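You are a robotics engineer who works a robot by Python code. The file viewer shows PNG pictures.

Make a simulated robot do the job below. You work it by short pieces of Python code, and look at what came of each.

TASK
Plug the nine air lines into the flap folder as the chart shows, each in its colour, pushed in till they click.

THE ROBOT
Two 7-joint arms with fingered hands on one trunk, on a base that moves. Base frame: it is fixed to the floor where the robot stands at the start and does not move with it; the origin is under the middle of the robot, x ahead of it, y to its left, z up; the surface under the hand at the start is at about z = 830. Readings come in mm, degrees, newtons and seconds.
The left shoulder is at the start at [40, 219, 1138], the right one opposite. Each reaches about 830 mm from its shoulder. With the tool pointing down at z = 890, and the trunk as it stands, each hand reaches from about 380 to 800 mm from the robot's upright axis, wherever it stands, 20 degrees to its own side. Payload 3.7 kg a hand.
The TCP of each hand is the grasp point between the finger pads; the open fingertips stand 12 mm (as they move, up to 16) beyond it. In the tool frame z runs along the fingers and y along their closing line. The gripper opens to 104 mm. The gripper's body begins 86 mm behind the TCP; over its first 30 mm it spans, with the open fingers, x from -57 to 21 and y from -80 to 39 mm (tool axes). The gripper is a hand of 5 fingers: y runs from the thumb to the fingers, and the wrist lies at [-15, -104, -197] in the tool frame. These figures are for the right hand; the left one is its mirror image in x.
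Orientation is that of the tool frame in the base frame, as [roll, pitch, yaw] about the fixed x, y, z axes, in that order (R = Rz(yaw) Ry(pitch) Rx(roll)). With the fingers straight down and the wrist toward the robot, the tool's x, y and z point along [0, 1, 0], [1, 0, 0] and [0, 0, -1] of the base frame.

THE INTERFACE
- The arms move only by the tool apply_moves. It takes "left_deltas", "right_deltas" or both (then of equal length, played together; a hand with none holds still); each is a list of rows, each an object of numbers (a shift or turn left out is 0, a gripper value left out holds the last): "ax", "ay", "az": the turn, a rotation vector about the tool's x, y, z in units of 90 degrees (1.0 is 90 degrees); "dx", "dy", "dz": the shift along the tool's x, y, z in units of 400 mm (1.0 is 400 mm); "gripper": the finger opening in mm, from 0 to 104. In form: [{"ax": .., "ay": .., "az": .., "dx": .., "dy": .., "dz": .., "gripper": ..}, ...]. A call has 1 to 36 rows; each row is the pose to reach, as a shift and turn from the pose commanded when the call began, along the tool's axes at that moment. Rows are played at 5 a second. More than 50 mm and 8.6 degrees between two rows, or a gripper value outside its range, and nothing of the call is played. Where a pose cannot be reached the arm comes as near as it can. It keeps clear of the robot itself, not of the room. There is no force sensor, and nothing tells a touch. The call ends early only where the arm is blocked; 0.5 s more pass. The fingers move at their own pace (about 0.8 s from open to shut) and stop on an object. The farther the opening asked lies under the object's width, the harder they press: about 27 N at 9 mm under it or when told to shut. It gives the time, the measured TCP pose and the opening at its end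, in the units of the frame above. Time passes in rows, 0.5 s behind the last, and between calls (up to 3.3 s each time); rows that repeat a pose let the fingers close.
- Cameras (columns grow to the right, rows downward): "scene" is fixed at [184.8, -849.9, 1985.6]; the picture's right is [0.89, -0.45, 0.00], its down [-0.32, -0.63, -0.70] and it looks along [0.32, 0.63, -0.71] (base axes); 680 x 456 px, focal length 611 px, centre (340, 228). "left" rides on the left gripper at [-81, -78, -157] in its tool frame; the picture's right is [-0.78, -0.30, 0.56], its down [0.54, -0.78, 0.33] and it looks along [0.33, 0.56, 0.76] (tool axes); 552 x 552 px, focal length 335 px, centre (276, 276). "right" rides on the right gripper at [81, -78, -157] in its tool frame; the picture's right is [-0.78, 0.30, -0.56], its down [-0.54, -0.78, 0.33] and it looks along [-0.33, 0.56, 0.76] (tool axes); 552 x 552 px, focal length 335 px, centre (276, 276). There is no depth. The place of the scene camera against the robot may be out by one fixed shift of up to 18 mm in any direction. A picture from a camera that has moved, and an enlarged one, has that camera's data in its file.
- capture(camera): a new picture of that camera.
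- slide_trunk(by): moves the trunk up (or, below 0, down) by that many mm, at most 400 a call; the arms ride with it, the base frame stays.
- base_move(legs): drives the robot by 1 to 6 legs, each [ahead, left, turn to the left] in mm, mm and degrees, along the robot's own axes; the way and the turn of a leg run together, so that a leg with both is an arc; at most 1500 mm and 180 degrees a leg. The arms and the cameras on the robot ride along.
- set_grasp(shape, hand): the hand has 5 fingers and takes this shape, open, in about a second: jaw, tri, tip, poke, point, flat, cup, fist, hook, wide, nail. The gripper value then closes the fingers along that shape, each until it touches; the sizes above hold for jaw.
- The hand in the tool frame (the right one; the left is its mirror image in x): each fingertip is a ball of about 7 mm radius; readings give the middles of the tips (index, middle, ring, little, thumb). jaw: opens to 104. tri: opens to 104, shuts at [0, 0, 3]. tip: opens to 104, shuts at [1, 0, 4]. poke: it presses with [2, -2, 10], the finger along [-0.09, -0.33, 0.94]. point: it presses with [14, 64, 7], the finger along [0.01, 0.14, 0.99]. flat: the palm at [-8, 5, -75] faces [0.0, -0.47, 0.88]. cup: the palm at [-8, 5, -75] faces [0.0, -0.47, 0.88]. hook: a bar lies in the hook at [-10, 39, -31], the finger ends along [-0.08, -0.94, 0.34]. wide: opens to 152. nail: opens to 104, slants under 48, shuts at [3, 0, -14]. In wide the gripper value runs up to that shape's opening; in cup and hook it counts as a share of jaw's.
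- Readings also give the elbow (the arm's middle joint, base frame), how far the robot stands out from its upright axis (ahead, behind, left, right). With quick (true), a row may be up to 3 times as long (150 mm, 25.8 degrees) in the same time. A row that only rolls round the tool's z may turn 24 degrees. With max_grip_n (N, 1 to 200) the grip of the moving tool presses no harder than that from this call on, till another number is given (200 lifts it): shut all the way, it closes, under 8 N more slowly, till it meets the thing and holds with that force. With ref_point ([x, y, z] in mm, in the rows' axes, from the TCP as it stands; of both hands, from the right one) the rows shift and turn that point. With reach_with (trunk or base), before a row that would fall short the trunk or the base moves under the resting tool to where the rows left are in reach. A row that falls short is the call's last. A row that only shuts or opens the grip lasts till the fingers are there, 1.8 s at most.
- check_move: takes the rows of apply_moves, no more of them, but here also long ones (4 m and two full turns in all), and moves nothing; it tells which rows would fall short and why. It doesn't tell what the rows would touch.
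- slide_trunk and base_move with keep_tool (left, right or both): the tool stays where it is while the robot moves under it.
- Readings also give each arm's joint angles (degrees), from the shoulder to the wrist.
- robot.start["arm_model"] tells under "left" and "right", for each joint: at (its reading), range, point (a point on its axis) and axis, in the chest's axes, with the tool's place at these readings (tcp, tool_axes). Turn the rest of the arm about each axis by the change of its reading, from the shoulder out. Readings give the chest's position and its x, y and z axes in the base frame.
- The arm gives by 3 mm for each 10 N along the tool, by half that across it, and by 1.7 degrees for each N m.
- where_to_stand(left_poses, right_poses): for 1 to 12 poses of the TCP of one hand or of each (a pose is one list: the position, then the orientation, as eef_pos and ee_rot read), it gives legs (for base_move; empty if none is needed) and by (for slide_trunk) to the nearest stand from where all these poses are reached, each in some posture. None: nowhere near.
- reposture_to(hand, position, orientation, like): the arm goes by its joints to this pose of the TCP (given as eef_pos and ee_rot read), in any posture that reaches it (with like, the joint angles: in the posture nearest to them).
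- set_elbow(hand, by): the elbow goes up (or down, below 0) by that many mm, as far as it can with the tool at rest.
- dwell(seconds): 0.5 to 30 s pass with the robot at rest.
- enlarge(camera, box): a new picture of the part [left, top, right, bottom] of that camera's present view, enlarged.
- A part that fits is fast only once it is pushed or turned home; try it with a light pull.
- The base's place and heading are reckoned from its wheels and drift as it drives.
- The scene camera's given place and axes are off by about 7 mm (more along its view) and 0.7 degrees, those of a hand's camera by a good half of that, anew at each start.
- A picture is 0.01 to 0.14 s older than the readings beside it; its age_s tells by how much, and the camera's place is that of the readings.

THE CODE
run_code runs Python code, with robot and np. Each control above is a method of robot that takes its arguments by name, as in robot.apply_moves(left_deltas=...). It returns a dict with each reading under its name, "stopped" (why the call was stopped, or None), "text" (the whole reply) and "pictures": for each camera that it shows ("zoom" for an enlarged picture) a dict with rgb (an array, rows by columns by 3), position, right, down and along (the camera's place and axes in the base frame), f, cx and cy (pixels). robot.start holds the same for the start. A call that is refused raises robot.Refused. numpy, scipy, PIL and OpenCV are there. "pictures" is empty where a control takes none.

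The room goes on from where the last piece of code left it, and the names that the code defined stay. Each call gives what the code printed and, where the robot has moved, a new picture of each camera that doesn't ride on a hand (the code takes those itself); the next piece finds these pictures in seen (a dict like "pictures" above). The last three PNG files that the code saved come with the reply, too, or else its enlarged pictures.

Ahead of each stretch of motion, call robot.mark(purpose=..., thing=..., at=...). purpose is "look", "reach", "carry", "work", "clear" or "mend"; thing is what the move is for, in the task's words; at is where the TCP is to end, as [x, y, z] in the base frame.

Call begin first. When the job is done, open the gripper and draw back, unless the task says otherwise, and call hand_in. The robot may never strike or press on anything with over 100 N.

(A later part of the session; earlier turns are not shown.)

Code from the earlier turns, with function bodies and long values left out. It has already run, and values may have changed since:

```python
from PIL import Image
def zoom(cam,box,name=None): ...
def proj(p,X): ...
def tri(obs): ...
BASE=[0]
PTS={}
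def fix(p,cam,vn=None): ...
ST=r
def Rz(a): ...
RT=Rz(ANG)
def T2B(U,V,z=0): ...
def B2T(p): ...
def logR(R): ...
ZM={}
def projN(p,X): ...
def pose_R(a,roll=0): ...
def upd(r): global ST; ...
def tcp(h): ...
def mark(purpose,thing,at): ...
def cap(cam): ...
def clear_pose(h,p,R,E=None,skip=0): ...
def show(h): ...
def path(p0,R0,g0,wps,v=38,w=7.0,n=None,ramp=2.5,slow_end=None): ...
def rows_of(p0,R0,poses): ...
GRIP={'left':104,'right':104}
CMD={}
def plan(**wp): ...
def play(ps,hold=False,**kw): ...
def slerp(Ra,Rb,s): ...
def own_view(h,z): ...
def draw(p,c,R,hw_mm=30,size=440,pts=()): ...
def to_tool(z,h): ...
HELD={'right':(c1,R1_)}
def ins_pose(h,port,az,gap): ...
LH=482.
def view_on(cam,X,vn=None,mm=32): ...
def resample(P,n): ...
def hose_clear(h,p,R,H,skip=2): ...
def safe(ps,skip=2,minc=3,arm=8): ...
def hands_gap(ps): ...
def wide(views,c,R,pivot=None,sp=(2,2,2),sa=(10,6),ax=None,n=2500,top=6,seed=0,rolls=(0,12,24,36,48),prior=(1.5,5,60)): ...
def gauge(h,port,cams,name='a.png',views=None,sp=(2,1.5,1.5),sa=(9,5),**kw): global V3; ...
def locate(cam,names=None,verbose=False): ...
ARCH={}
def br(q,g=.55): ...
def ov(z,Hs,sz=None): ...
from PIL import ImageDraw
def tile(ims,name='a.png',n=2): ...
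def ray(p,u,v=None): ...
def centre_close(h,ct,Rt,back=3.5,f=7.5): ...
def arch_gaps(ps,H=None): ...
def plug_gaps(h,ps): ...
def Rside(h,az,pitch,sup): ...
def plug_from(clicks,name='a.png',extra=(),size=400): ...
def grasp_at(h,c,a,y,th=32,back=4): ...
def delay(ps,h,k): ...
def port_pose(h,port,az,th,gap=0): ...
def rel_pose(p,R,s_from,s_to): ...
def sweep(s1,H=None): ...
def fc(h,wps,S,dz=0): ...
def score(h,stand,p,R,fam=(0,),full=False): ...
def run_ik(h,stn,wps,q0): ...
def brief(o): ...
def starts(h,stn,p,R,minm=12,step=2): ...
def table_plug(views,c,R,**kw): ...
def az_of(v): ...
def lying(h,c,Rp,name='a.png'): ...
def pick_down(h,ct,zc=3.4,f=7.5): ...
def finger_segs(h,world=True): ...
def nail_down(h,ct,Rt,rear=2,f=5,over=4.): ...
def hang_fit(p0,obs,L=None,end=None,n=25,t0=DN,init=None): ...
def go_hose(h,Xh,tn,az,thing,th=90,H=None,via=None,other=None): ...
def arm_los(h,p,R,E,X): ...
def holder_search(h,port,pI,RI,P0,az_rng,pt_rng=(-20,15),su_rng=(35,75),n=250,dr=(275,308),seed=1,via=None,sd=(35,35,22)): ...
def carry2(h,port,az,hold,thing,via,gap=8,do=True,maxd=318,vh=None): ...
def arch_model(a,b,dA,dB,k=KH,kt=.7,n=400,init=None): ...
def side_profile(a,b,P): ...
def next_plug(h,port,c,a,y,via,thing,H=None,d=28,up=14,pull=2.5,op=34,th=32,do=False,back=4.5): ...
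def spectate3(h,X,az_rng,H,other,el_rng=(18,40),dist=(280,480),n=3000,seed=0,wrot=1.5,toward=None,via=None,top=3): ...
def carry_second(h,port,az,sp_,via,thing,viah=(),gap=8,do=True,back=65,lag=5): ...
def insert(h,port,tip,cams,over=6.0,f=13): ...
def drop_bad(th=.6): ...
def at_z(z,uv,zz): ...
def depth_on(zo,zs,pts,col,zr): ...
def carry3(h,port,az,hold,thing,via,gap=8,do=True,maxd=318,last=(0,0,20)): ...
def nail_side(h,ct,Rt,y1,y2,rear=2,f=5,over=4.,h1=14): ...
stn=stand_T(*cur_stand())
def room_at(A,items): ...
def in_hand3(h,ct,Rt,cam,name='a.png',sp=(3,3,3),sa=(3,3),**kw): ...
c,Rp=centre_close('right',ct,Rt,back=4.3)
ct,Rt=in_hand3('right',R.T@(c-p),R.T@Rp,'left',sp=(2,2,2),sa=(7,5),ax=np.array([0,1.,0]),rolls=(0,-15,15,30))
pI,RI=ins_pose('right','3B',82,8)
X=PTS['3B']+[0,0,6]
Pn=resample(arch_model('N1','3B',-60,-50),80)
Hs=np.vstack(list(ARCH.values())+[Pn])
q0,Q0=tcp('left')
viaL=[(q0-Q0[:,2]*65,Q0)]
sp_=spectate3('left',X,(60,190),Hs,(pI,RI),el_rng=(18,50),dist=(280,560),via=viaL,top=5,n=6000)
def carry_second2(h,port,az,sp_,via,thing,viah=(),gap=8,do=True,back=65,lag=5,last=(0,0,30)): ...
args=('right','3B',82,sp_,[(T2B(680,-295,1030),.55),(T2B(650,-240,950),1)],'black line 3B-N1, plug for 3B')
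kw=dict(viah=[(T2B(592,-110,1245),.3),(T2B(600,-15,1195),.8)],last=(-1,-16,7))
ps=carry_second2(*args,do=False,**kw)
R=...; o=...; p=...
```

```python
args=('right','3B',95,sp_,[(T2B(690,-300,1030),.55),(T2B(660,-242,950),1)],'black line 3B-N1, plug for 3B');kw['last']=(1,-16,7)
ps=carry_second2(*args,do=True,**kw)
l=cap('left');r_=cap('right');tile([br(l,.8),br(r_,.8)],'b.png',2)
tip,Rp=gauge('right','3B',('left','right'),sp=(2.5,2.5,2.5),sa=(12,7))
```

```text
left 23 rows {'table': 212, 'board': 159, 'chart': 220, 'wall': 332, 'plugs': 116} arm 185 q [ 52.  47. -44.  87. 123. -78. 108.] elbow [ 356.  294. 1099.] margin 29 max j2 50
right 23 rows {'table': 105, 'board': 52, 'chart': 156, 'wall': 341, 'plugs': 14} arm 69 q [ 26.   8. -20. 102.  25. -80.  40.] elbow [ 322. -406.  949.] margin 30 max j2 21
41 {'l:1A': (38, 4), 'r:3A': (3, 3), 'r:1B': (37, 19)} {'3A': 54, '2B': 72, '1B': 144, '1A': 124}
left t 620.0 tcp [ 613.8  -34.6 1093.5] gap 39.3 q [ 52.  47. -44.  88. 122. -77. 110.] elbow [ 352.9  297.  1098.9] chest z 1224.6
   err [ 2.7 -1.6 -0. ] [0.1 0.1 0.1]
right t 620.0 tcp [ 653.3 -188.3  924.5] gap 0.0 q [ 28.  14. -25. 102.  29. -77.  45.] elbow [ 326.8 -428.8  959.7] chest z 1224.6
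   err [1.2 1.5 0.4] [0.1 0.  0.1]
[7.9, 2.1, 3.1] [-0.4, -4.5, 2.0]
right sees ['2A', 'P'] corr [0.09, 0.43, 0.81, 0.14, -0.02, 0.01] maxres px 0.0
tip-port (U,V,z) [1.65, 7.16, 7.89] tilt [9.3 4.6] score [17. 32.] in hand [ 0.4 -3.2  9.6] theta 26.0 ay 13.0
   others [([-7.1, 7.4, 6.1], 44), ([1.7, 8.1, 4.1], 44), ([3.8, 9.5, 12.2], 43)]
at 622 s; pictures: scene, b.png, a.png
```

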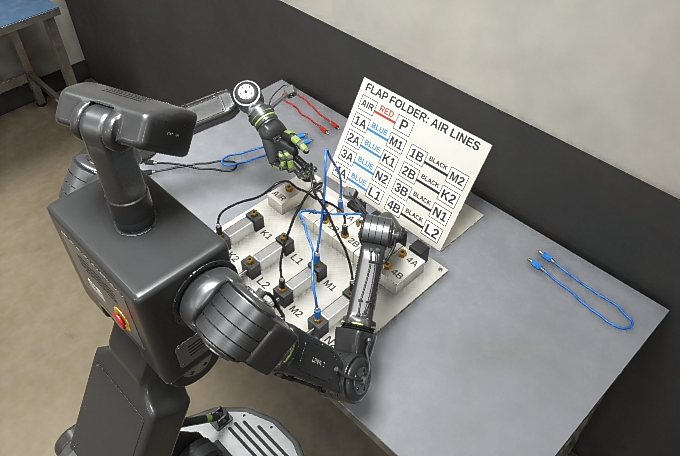

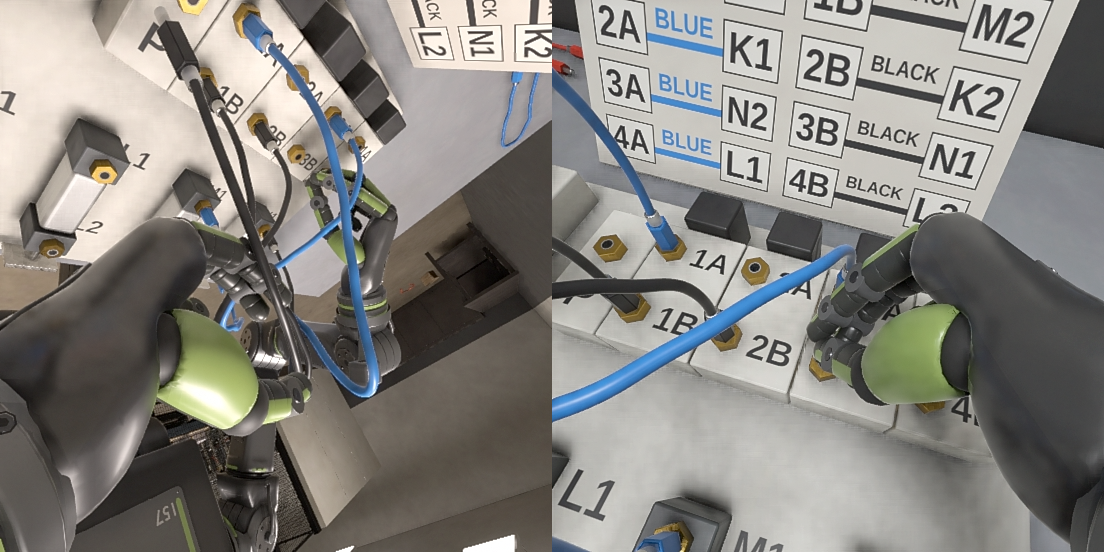

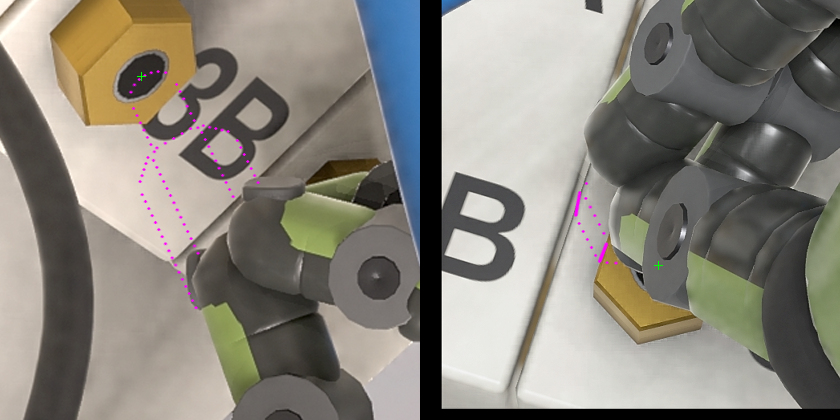

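```python
l=cap('left');zs=zoom('scene',[255,140,385,227]);zs2=zoom('scene',[260,140,440,330]);zl=zoom('left',[180,230,400,450]);tile([br(zs,.6),br(zl,.55),br(zs2,.7),br(l,.7)],'a.png',2);print(ST['left_fingertips'])
```

```text
[[-9.3, 26.3, 3.3], [9.2, 26.3, 4.2], [24.8, -6.6, -55.4], [36.2, -7.4, -61.9], [0.3, -28.5, 2.2]]
at 622 s; pictures: a.png
```

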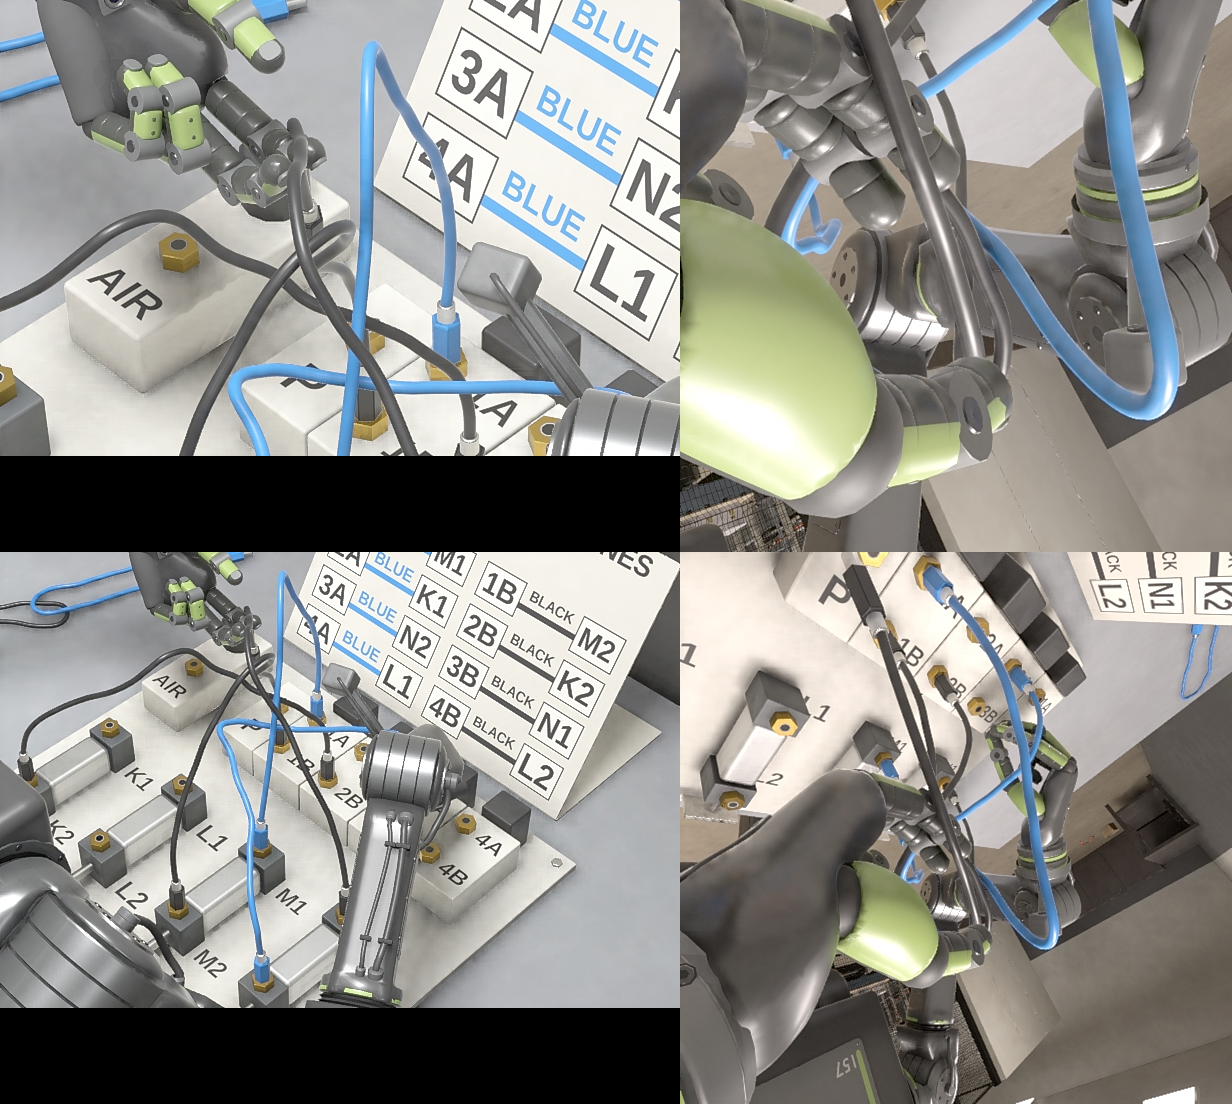

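```python
z1=zoom('scene',[295,150,355,230]);z2=zoom('left',[210,200,340,330]);z3=zoom('left',[130,0,260,130]);r_=cap('right');tile([br(z1,.6),br(z2,.5),br(z3,.6),br(r_,.7)],'a.png',2)
pl,Rl=tcp('left');print([B2T(pl+Rl@np.array(t)).round().tolist() for t in ST['left_fingertips']]);print(B2T(Rl[:,0]).round(2),B2T(Rl[:,1]*100),B2T(Rl[:,2]*100),B2T(pl+Rl@[-81,-78,-157]))
```

```text
[[623.0, -44.0, 1069.0], [605.0, -43.0, 1068.0], [596.0, 24.0, 1088.0], [586.0, 32.0, 1087.0], [613.0, -31.0, 1122.0]]
[-1.   0.1 -0.1] [  2.4 -19.4 -98.1] [-13.2 -97.3  18.9] [ 713.   123.2 1144.3]
at 622 s; pictures: a.png
```

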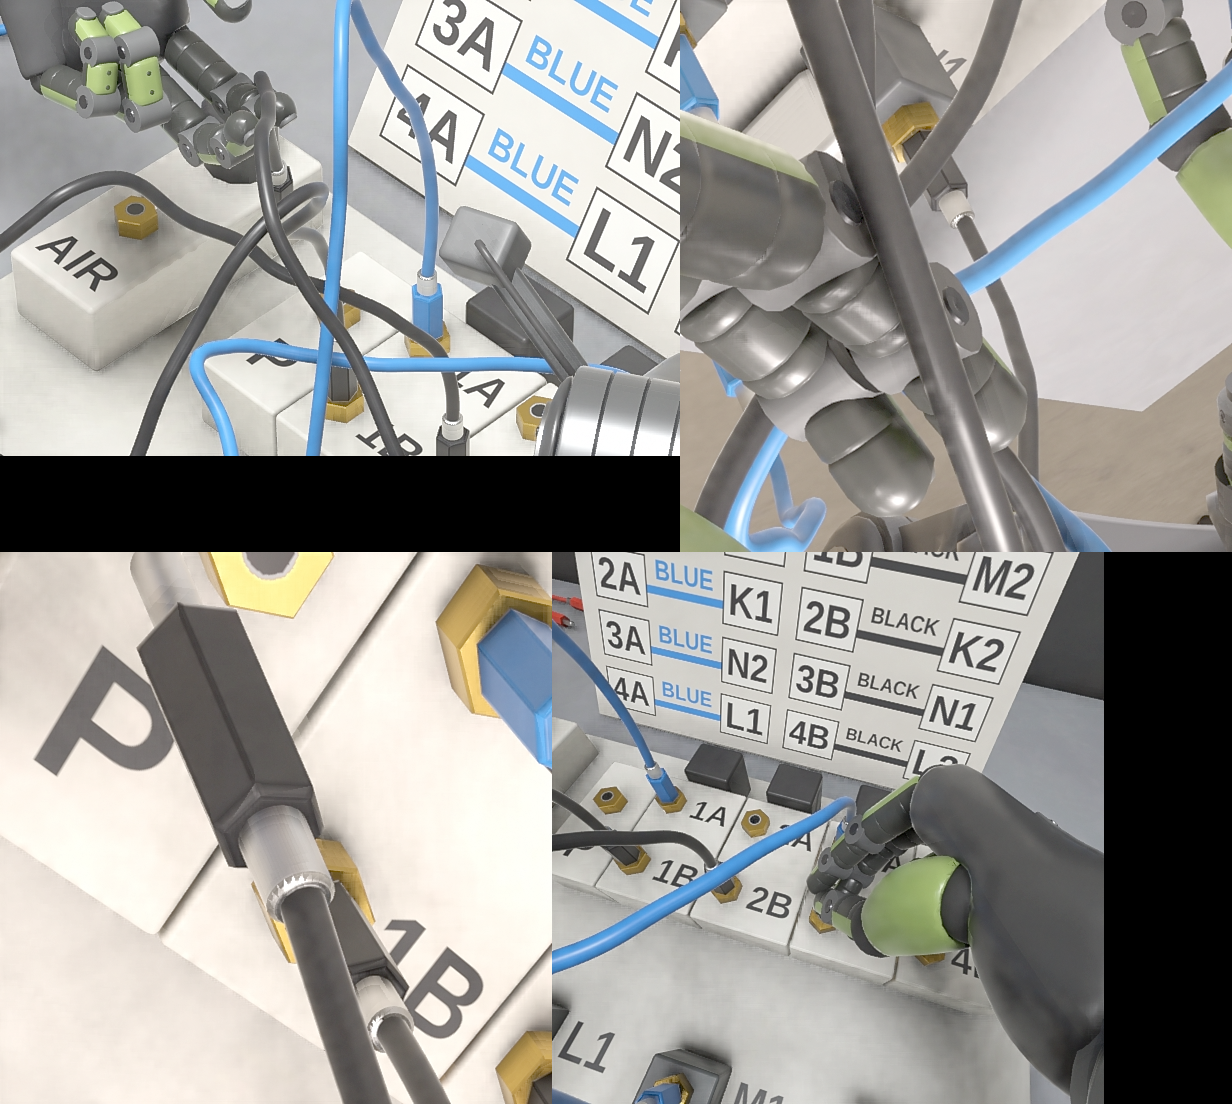

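```python
vn=locate('left');f1=fix(dict(z1,base=BASE[0]),'scene');f3=fix(dict(z3,base=BASE[0]),'left',vn);f2=fix(dict(z2,base=BASE[0]),'left',vn);lf=fix(l,'left',vn);fs2=fix(dict(zs2,base=BASE[0]),'scene');flz=fix(dict(zl,base=BASE[0]),'left',vn)
C,e=tri([(f1,278,168),(f3,302,890-552)]);print('collar',B2T(C),e)
v=view_on('left',C,vn,mm=50);o,d=ray(f3,228,730-552);d/=np.linalg.norm(d);D0=np.linalg.norm(C-o);best=[]
for k in (0,8,15):
    Bc=o+d*(D0+k);a=Bc-C;a/=np.linalg.norm(a);f=wide([v],Bc,pose_R(a),sp=(3,3,3),sa=(7,7),n=2000,prior=(8,10,60))[0];print(B2T(f[0]),B2T(f[1][:,0]*100),np.round(f[2]));best.append(f)
cB,RB=max(best,key=lambda f:sum(f[2]))[:2];col=cB-RB[:,0]*23
Hm=hang_fit(PTS['N1']+[0,0,36],[(fs2,[(345,335),(338,285),(310,240),(275,190),(255,150),(243,115),(245,85),(243,66)]),(f1,[(395,445),(360,370),(320,290),(280,235),(263,190),(266,130),(262,78)]),(f2,[(965-680,225),(1000-680,300),(1022-680,380),(1030-680,450)]),(lf,[(200,100),(225,180),(260,265),(285,330),(300,375)])],L=LH,end=col,n=25,init=np.array([PTS['N1']+[0,0,36],T2B(560,-200,1030),T2B(590,-120,1100),T2B(620,-50,1115),col]))
tile([ov(f1,[resample(Hm,70)]),ov(lf,[resample(Hm,70)]),draw(v,cB,RB,size=400),draw(view_on('scene',cB),cB,RB,size=400)],'a.png',2)
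```

```text
collar [673.3  15.1 966. ] [0.0, 0.0]
[678.3  22.1 948.9] [ 33.3  45.9 -82.3] [73.]
[678.4  22.2 947.7] [ 24.8  28.  -92.7] [105.]
[678.3  21.8 946.8] [ 24.9  28.5 -92.6] [105.]
cost 475 [[537, -255, 920], [540, -244, 959], [536, -229, 997], [529, -208, 1031], [531, -186, 1065], [537, -160, 1093], [547, -121, 1096], [572, -88, 1095], [601, -61, 1088], [624, -32, 1073], [640, -10, 1042], [653, 5, 1007], [670, 16, 971]]
at 622 s; pictures: a.png
```

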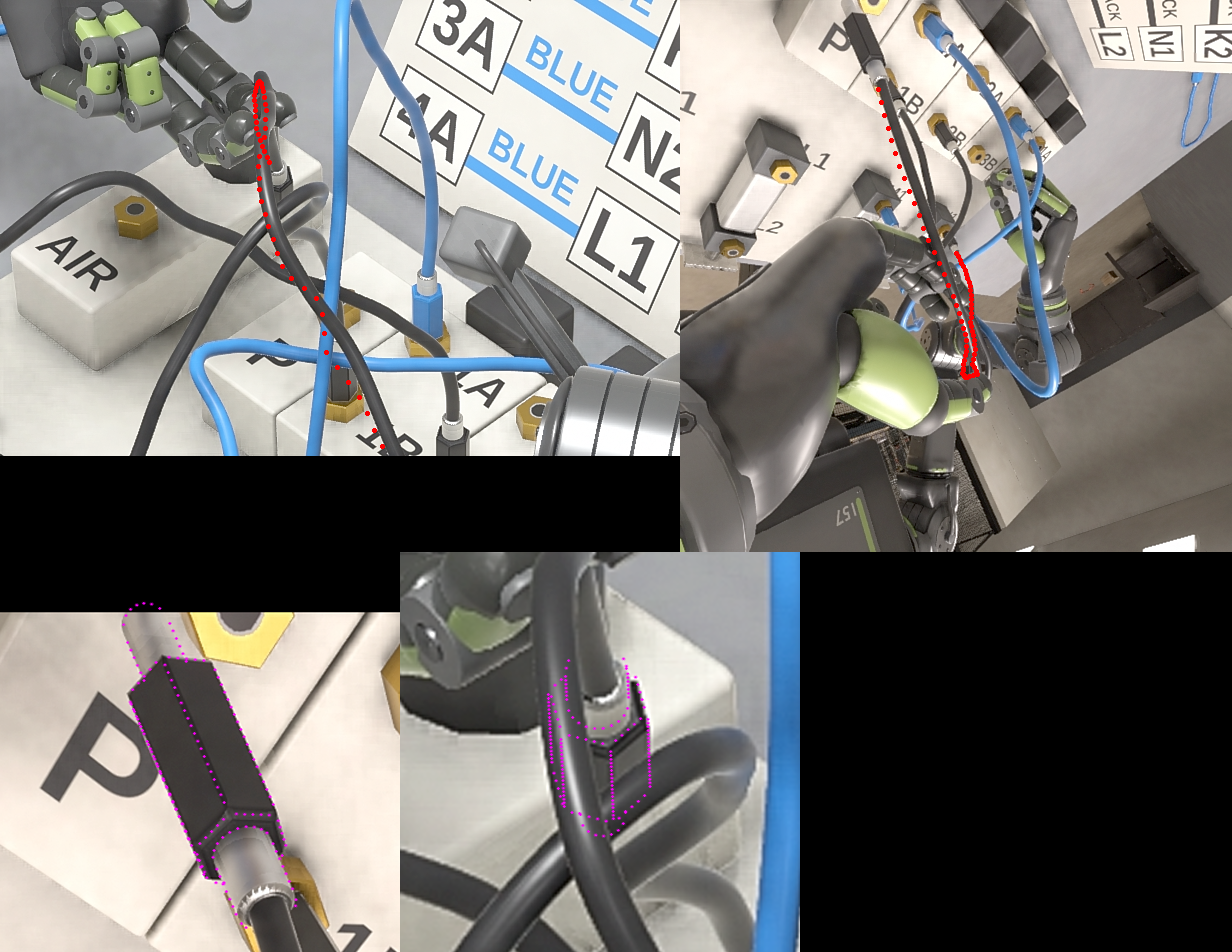

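```python
zz=fix(dict(zoom('scene',[265,140,379,292]),base=BASE[0]),'scene');zA=zoom('scene',[290,165,360,215]);zB=zoom('scene',[295,195,365,245])
im=br(zz,.7).resize((1360,912),Image.BICUBIC);d=ImageDraw.Draw(im)
for k,c_ in (('1A','yellow'),('1B','red'),('2B','lime'),('3A','magenta')):
    for u,v in projN(zz,ARCH[k])*2: d.ellipse([u-2,v-2,u+2,v+2],fill=c_)
im.save('a.png');tile([br(zA,.6),br(zB,.6)],'b.png',2)
```

```text
at 622 s; pictures: a.png, b.png
```

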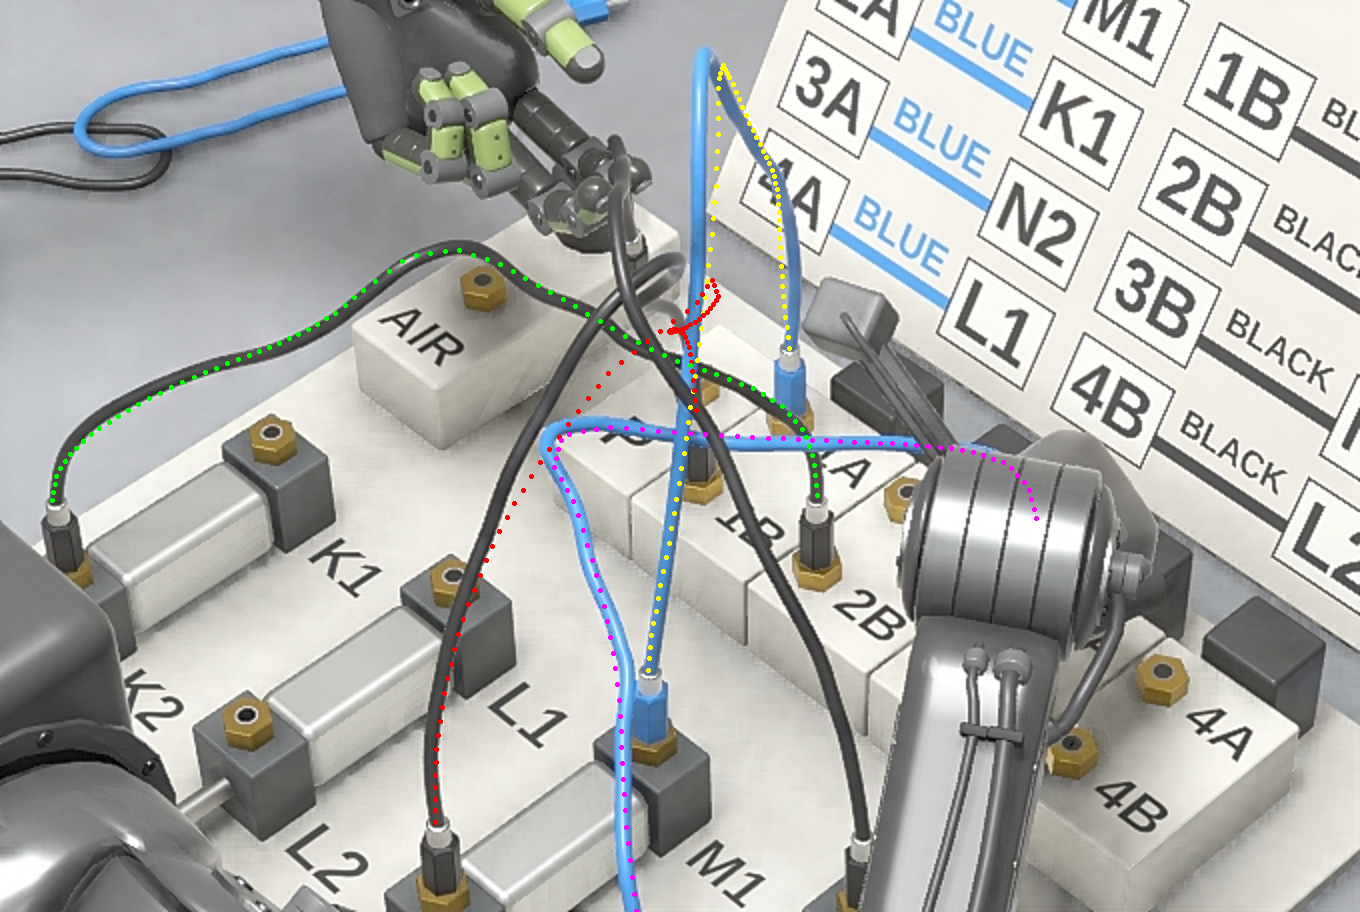

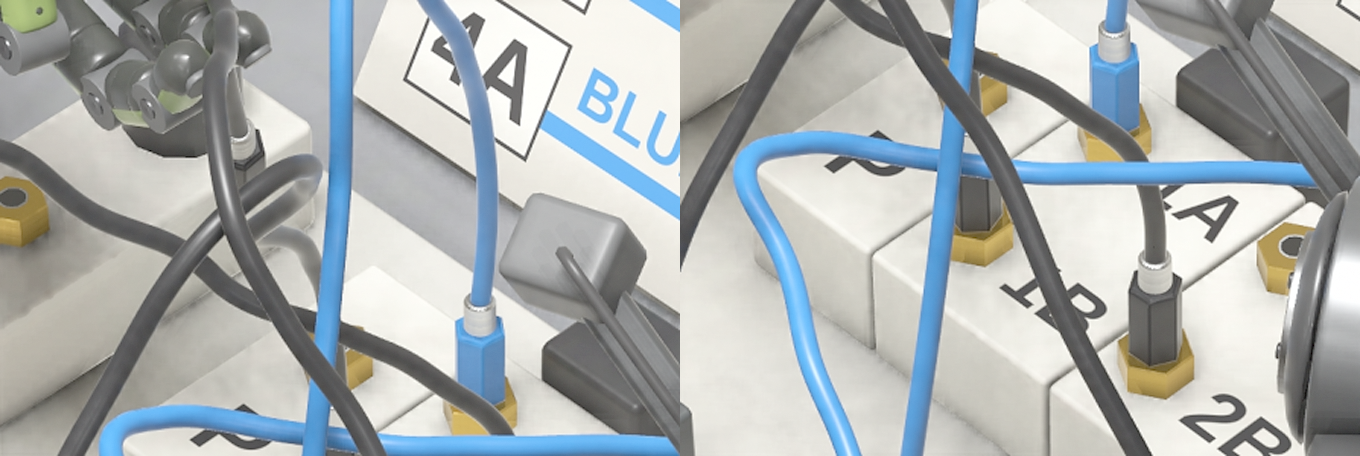

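```python
pl,Rl=tcp('left');o,d=ray(zz,617/2,149/2);d/=np.linalg.norm(d);t0=(pl-o)@d
for k in (-60,-40,-20,0,20,40):
    P=o+d*(t0+k);print(k,B2T(P).round(),'tool',(Rl.T@(P-pl)).round(1),'left px',proj(lf,P).round())
Hm=hang_fit(PTS['N1']+[0,0,36],[(zz,np.array([(862,835),(850,750),(810,630),(760,520),(700,400),(650,335),(622,280),(616,220),(617,149)])/2),(f2,[(965-680,225),(1000-680,300),(1022-680,380),(1030-680,450)]),(flz,[(845-680,0),(900-680,130),(945-680,250),(972-680,350)]),(flz,[(950-680,205),(985-680,275),(1005-680,350)]),(lf,[(200,100),(225,180)])],L=LH,end=col,n=25,init=np.array([PTS['N1']+[0,0,36],T2B(545,-210,1040),T2B(560,-130,1105),T2B(590,-70,1115),T2B(635,-20,1060),col]))
Ht=(resample(Hm,200)-pl)@Rl;i=np.abs(Ht[:,0]).argmin();print(Ht[i-15:i+16:5].round(1))
tile([ov(zz,[resample(Hm,70)]),ov(flz,[resample(Hm,120)])],'a.png',2)
```

```text
-60 [ 584.  -79. 1123.] tool [ 22.7 -21.   53.2] left px [306. 397.]
-40 [ 594.  -68. 1110.] tool [ 14.7 -10.4  38.2] left px [299. 375.]
-20 [ 604.  -56. 1097.] tool [ 6.8  0.2 23.2] left px [292. 351.]
0 [ 614.  -45. 1085.] tool [-1.2 10.8  8.2] left px [284. 326.]
20 [ 624.  -33. 1072.] tool [-9.2 21.3 -6.8] left px [275. 298.]
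40 [ 634.  -22. 1059.] tool [-17.1  31.9 -21.8] left px [266. 267.]
cost 78 [[537, -255, 920], [542, -241, 959], [543, -222, 996], [540, -204, 1033], [536, -191, 1071], [537, -161, 1095], [549, -122, 1101], [575, -91, 1103], [601, -63, 1090], [623, -34, 1071], [637, -17, 1037], [651, 0, 1003], [670, 16, 971]]
[[ 19.4   2.7  47.2]
 [ 13.4   5.9  36.9]
 [  7.4   9.3  26.6]
 [  0.6  13.   17. ]
 [ -4.4  17.1   6.6]
 [ -7.8  21.4  -4.4]
 [-11.   29.7 -12.9]]
at 622 s; pictures: a.png
```

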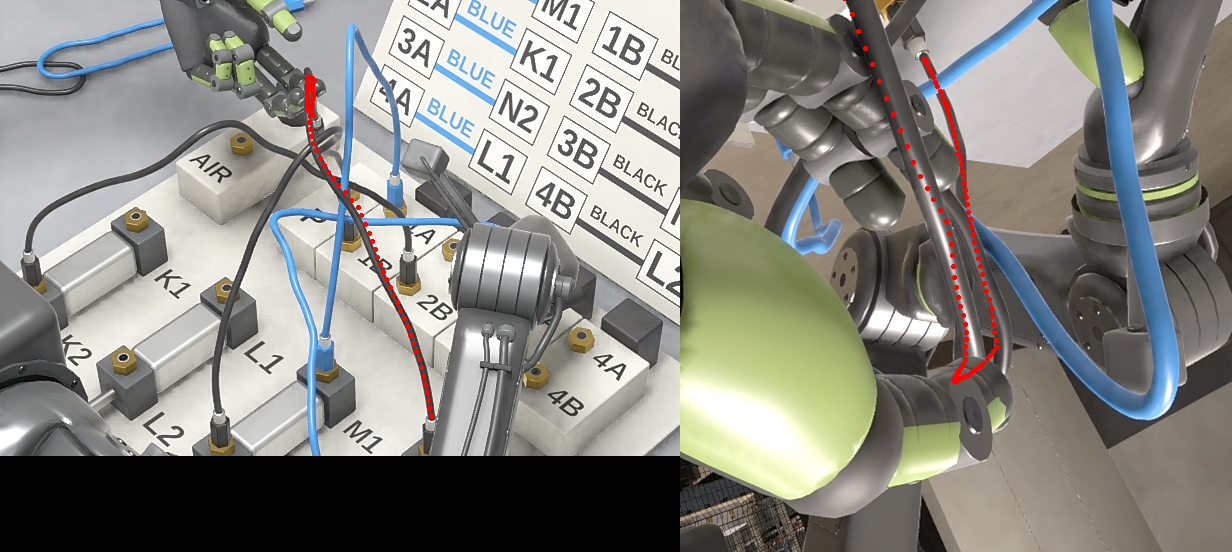

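```python
pl,Rl=tcp('left');cp=np.array([-5,18,1.]);Xc=pl+Rl@cp;R2=Rz(35)@Rl;p2=Xc-R2@cp+R2[:,2]*2
pr_,Rr_=tcp('right');Rwait=grasp_at('right',T2B(705,-280,1120),T2B(.67,.1,-.73),T2B(.73,.1,.67),34)[1];pwait=T2B(700,-385,1085)
pR=path(pr_,Rr_,0,[(pr_+T2B(4,-50,18),Rr_,12,22),(T2B(685,-320,1010),slerp(Rr_,Rwait,.4),28,28),(pwait,Rwait,34,28)]);N=len(pR)
ss=[.5-.5*np.cos(np.pi*min(1,(i+1)/9)) for i in range(N)];pL=[(Xc-(Rz(35*s_)@Rl)@cp+R2[:,2]*2*s_,Rz(35*s_)@Rl,40) for s_ in ss]
ps={'left':pL,'right':pR};ok=safe(ps,minc=0);print(hands_gap(ps),arch_gaps(ps),[hose_clear('right',a,b,resample(Hm,80),0)[0] for a,b,_ in pR])
if ok and min(v[0] for k,v in arch_gaps(ps).items() if k[0]=='l')>8:
    mark('mend','black line 3B-N1, caught on the left fingers',p2);play(ps)
    xt,dt=None,None;l=cap('left');r_=cap('right');zl=zoom('left',[200,250,380,430]);zA=zoom('scene',[275,150,345,200]);tile([br(zl,.55),br(zA,.6),br(l,.7),br(r_,.7)],'a.png',2)
```

```text
left 13 rows {'table': 212, 'board': 159, 'chart': 221, 'wall': 332, 'plugs': 115} arm 192 q [ 44.  62. -48. 120.  90. -37. 157.] elbow [ 292.  346. 1118.] margin 15 max j2 61
right 13 rows {'table': 106, 'board': 53, 'chart': 156, 'wall': 345, 'plugs': 15} arm 78 q [ 21.  32.   4. 102.  79. -48. -12.] elbow [ 282. -535.  982.] margin 36 max j2 32
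135 {'l:2B': (6, 12), 'l:1A': (36, 1), 'r:3A': (6, 3)} [29, 37, 54, 67, 84, 105, 127, 146, 166, 185, 204, 215, 218]
at 622 s; pictures: scene
```

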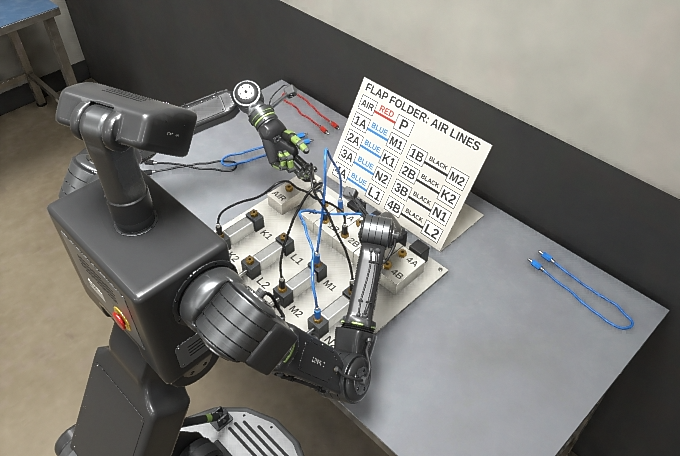

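```python
pL=[(Xc-(Rz(30*s_)@Rl)@cp+(R2[:,2]*2+[0,0,6])*s_,Rz(30*s_)@Rl,40) for s_ in ss]
ps={'left':pL,'right':pR};ok=safe(ps,minc=0);print(hands_gap(ps),arch_gaps(ps))
if ok and min(v[0] for k,v in arch_gaps(ps).items() if k[0]=='l')>8:
    mark('mend','black line 3B-N1, caught on the left fingers',pL[-1][0]);play(ps)
    l=cap('left');r_=cap('right');zl=zoom('left',[200,250,380,430]);zA=zoom('scene',[275,150,345,200]);tile([br(zl,.55),br(zA,.6),br(l,.7),br(r_,.7)],'a.png',2)
```

```text
left 13 rows {'table': 212, 'board': 159, 'chart': 221, 'wall': 332, 'plugs': 115} arm 194 q [ 45.  61. -46. 116. 100. -42. 146.] elbow [ 297.  343. 1116.] margin 25 max j2 60
right 13 rows {'table': 106, 'board': 53, 'chart': 156, 'wall': 345, 'plugs': 15} arm 78 q [ 21.  32.   4. 102.  79. -48. -12.] elbow [ 282. -535.  982.] margin 36 max j2 32
135 {'l:2B': (13, 12), 'l:1A': (36, 1), 'r:3A': (6, 3)}
left t 625.4 tcp [ 610.2  -38.6 1100.9] gap 39.5 q [ 45.  61. -47. 117. 100. -41. 147.] elbow [ 296.7  346.4 1120.4] chest z 1225.1
   err [-2.6  1.   1. ] [-0.1  0.1 -0.1]
right t 625.4 tcp [ 698.7 -387.2 1084.9] gap 33.1 q [ 21.  33.   4. 102.  80. -48. -12.] elbow [ 275.1 -536.8  986.9] chest z 1225.1
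   err [-1.3 -2.2 -0.1] [-0.   0.2 -0.2]
at 625 s; pictures: scene, a.png
```

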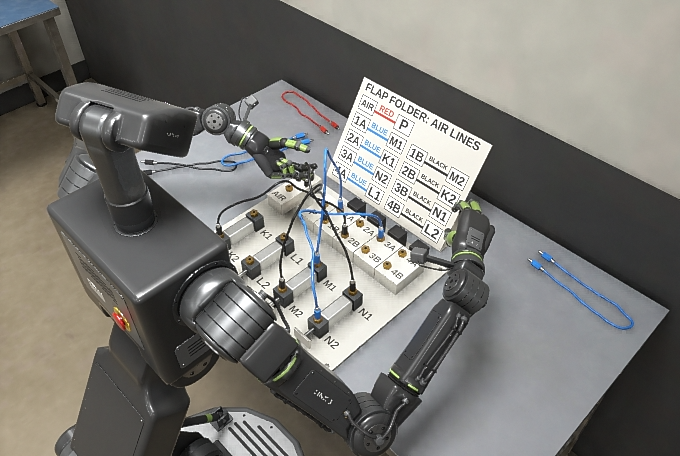

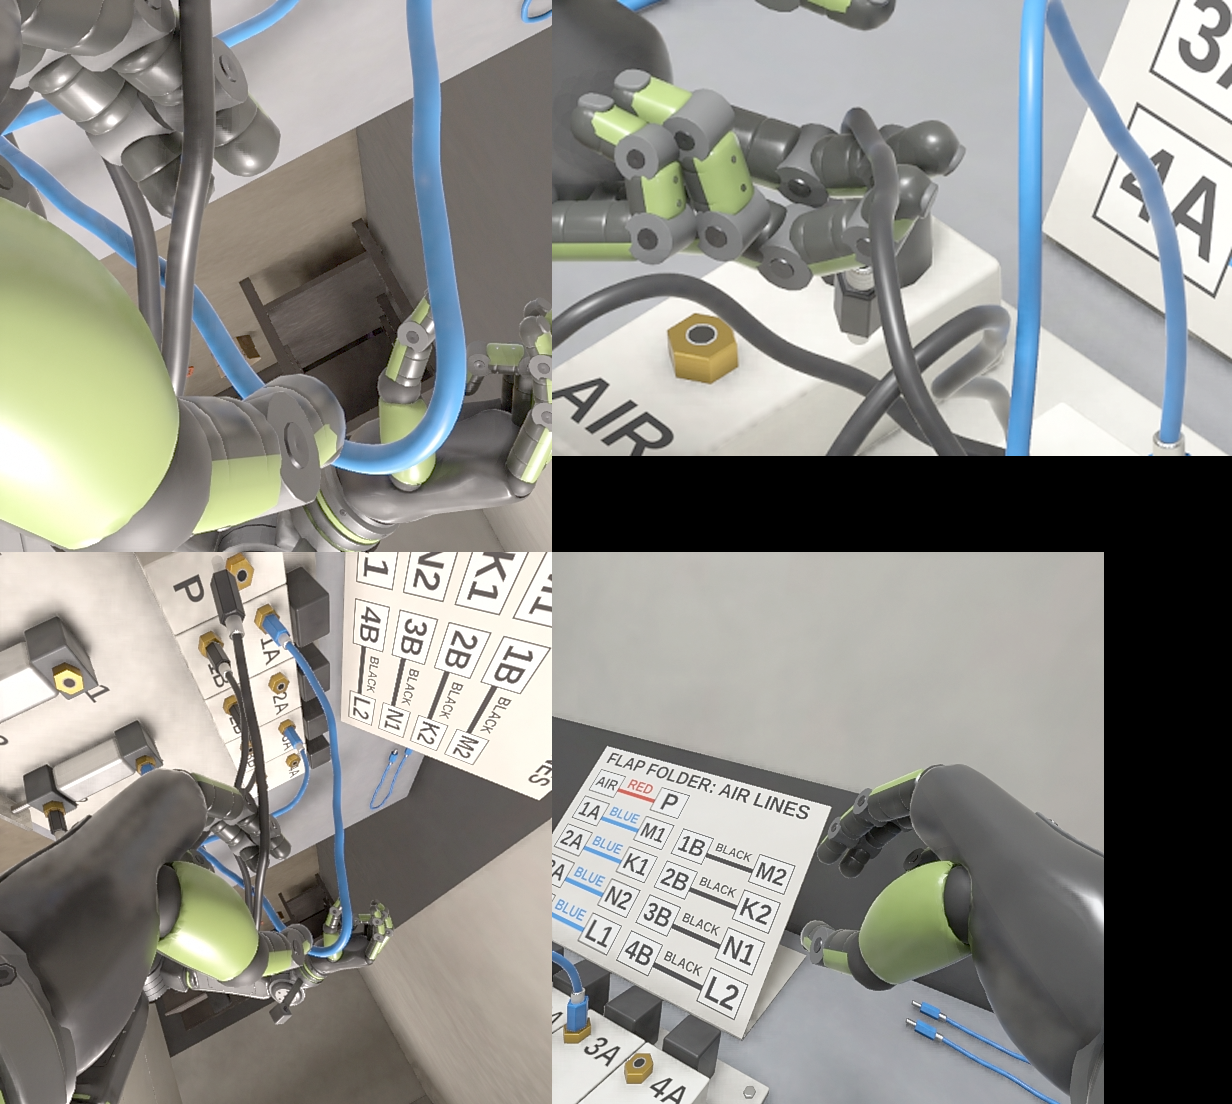

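```python
pl,Rl=tcp('left');fA=fix(dict(zA,base=BASE[0]),'scene');o,d=ray(fA,309,121);d/=np.linalg.norm(d);t0=(pl-o)@d;zo=own_view('left',zl)
for k in (-40,-20,-10,0,10,20,40):
    P=o+d*(t0+k);print(k,'tool',(Rl.T@(P-pl)).round(1),'left px',proj(zo,Rl.T@(P-pl)).round())
print([proj(fA,pl+Rl@np.array(t)).round() for t in ST['left_fingertips']],[proj(zo,np.array(t)).round() for t in ST['left_fingertips']])
# triangulate the B leg: own-camera centre line against the scene's visible piece
ft=to_tool(fA,'left');Lo=np.array([(197,20),(197,100),(195,180),(183,260),(176,330),(172,385)],float)
for uv in ((309,121),(322,140),(331,170),(330,220),(335,280)):
    o,d=ray(ft,*uv);d/=np.linalg.norm(d);s_=np.linspace(-80,60,281)+(-o@d);P=o+np.outer(s_,d);D=np.linalg.norm(projN(zo,P)[:,None]-resample(Lo,120)[None],axis=2).min(1);print(uv,P[D.argmin()].round(1),D.min().round(1))
```

```text
-40 tool [ 34.1 -16.8  16.4] left px [177. 451.]
-20 tool [20.9 -5.   7.1] left px [183. 361.]
-10 tool [14.3  1.   2.5] left px [187. 314.]
0 tool [ 7.8  6.9 -2.2] left px [190. 266.]
10 tool [ 1.2 12.8 -6.8] left px [194. 217.]
20 tool [ -5.4  18.8 -11.5] left px [197. 166.]
40 tool [-18.5  30.6 -20.8] left px [205.  62.]
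[array([374., 140.]), array([347., 187.]), array([ 81., 101.]), array([ 38., 124.]), array([304.,  -8.])] [array([245., 146.]), array([177., 193.]), array([-82., 329.]), array([-168.,  362.]), array([295., 430.])]
(309, 121) [ -4.1  17.6 -10.5] 1.4
(322, 140) [ 3.5 16.6 -3. ] 0.1
(331, 170) [34.5 -2.1 18.9] 8.7
(330, 220) [45.8  4.  22.3] 45.2
(335, 280) [59.2 11.1 28.1] 79.5
at 625 s; pictures: none, as the robot has not moved
```

```python
q=pl+Rl@np.array([0,8,-4.]);upd(robot.apply_moves(left_deltas=rows_of(pl,Rl,[(pl+(q-pl)*.5,Rl,28),(q,Rl,16),(q,Rl,0)]),max_grip_n=6));GRIP['left']=0;CMD.pop('left',None);show('left');print(ST['left_fingertips'])
zl=zoom('left',[200,250,380,430]);zA=zoom('scene',[275,150,345,200]);tile([br(zl,.55),br(zA,.6)],'a.png',2)
```

```text
left t 627.6 tcp [ 610.2  -37.2 1090.9] gap 0.0 q [ 44.  62. -47. 116. 101. -40. 145.] elbow [ 291.2  348.5 1117.1] chest z 1225.1
[[-8.4, 2.3, 3.9], [8.2, 4.5, 5.7], [24.8, -6.6, -55.4], [36.2, -7.4, -61.9], [-0.2, -8.0, 2.9]]
at 628 s; pictures: scene, a.png
```

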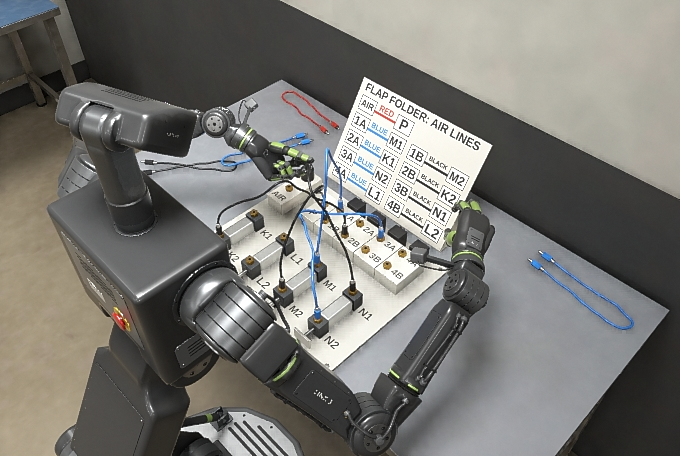

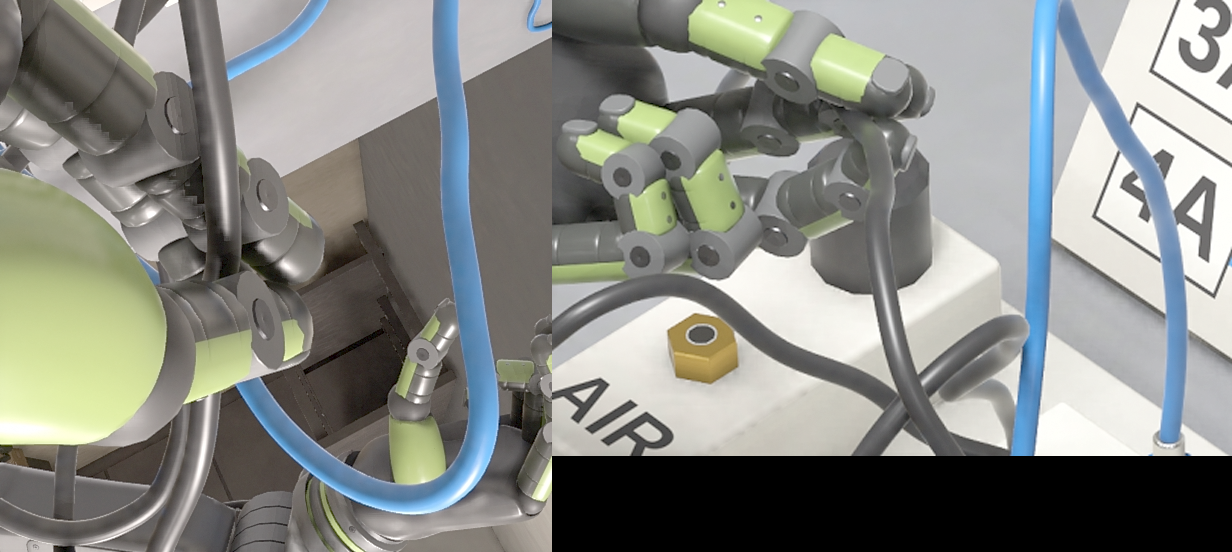

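```python
l=cap('left');s=cap('scene');zs=zoom('scene',[265,135,379,211]);tile([br(l,.7),br(zs,.6)],'a.png',2)
```

```text
at 630 s; pictures: a.png
```

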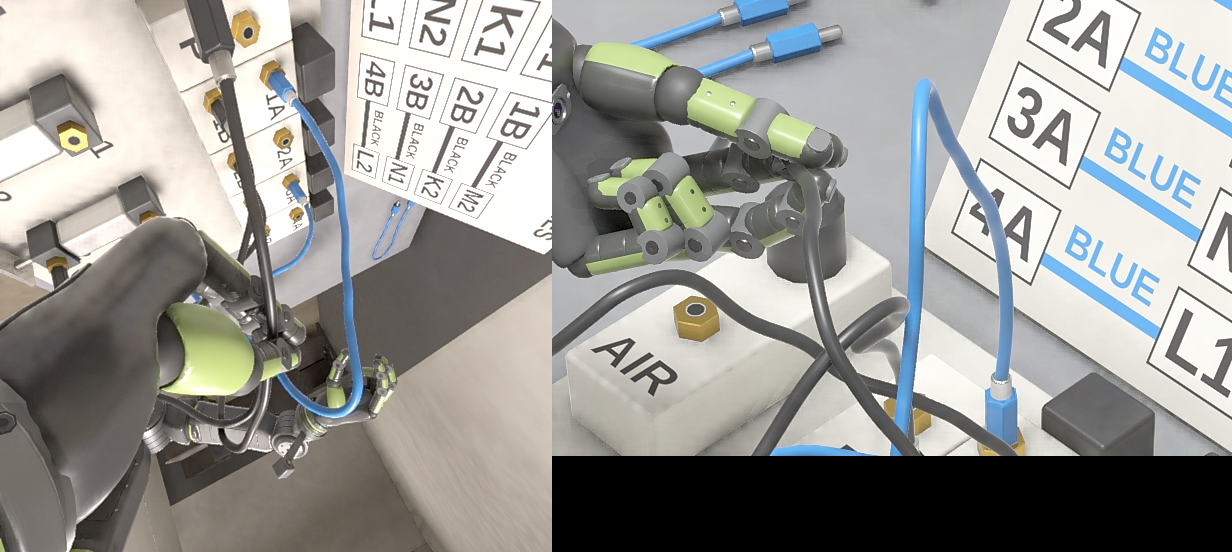

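```python
pl,Rl=tcp('left');w=[(T2B(590,-45,1150),Rside('left',-70,-8,82),0,16),(T2B(570,-75,1200),Rside('left',-77,-3,66),0,16),(T2B(560,-150,1236),Rside('left',-92,2,50),0,18),(T2B(572,-240,1235),Rside('left',-104,2,52),0,20),(T2B(585,-292,1208),Rside('left',-110,0,62),0,16)]
print(np.degrees(np.linalg.norm(logR(Rside('left',-68,-11,95)@Rl.T))))
ps=plan(left=w,w=5.5);ok=safe(ps);print(hands_gap(ps),arch_gaps(ps),max(int(np.linalg.norm(p-PTS['N1']-[0,0,36])) for p,_,_ in ps['left']))
if ok and hands_gap(ps)>30 and min([v[0] for v in arch_gaps(ps).values()]+[99])>8:
    mark('mend','black line 3B-N1, back to the right of the arches',w[-1][0]);play(ps);print(ST['left_fingertips'])
    l=cap('left');r_=cap('right');tile([br(l,.7),br(r_,.7)],'a.png',2)
```

```text
7.805889383370861
left 24 rows {'table': 212, 'board': 159, 'chart': 275, 'wall': 372, 'plugs': 120} arm 183 q [ 76.  16. -57.  90.  97. -64. 122.] elbow [ 470.  145. 1161.] margin 17 max j2 63
126 {'l:2B': (12, 12)} 340
left t 635.3 tcp [ 585.3 -293.8 1208.5] gap 0.0 q [ 75.  16. -56.  91.  96. -65. 123.] elbow [ 466.9  147.5 1157.4] chest z 1226.1
   err [ 0.3 -1.8  0.5] [-0.3  0.1  0.3]
[[-8.6, -0.1, 4.1], [8.2, 4.5, 5.7], [25.0, -3.6, -65.4], [36.7, -5.8, -71.3], [-0.5, -8.3, 3.9]]
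at 636 s; pictures: scene, a.png
```

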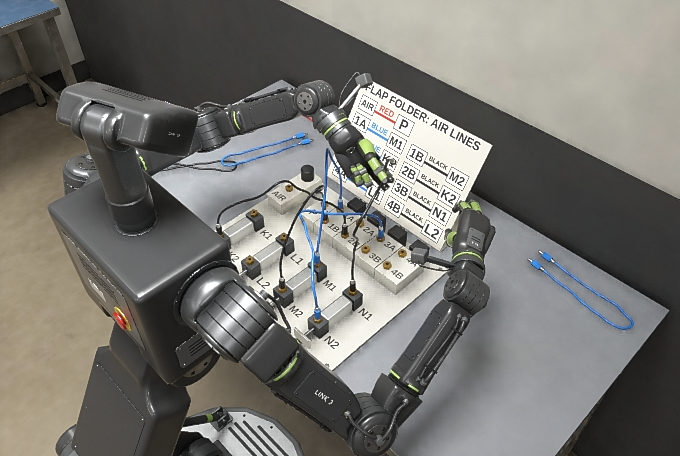

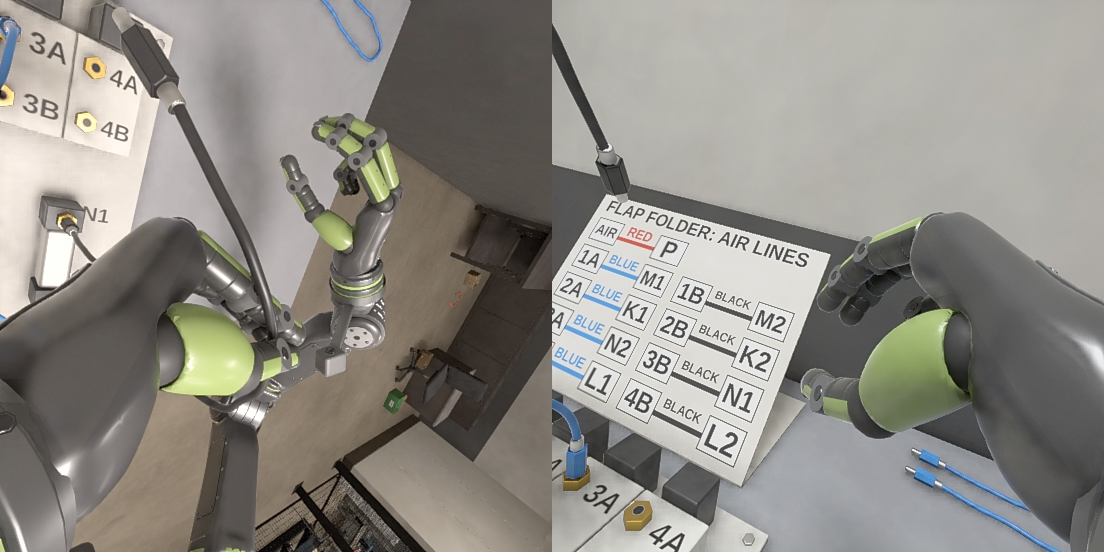

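```python
l=cap('left');r_=cap('right');s=cap('scene');zs=zoom('scene',[310,130,450,310])
cB,RB=plug_from([('left',l,(172,97),(148,58)),('right',r_,(604-552,152),(613-552,176))],extra=('scene',))
tile([br(l,.7),br(zs,.7)],'b.png',2)
```

```text
left sees ['4A'] corr [0.58, 0.57, -0.03, 0.12, -0.12, 0.04] maxres px 0.0
right sees ['4A'] corr [-0.47, 0.18, -0.05, 0.02, 0.07, 0.06] maxres px 0.0
clicks [1.1, 1.1] [1.6, 1.6] len 20.5
plug [ 697.5 -217.6 1146. ] axis [0.61, 0.41, -0.68] score [ 92. 101.  89.]
at 637 s; pictures: a.png, b.png
```

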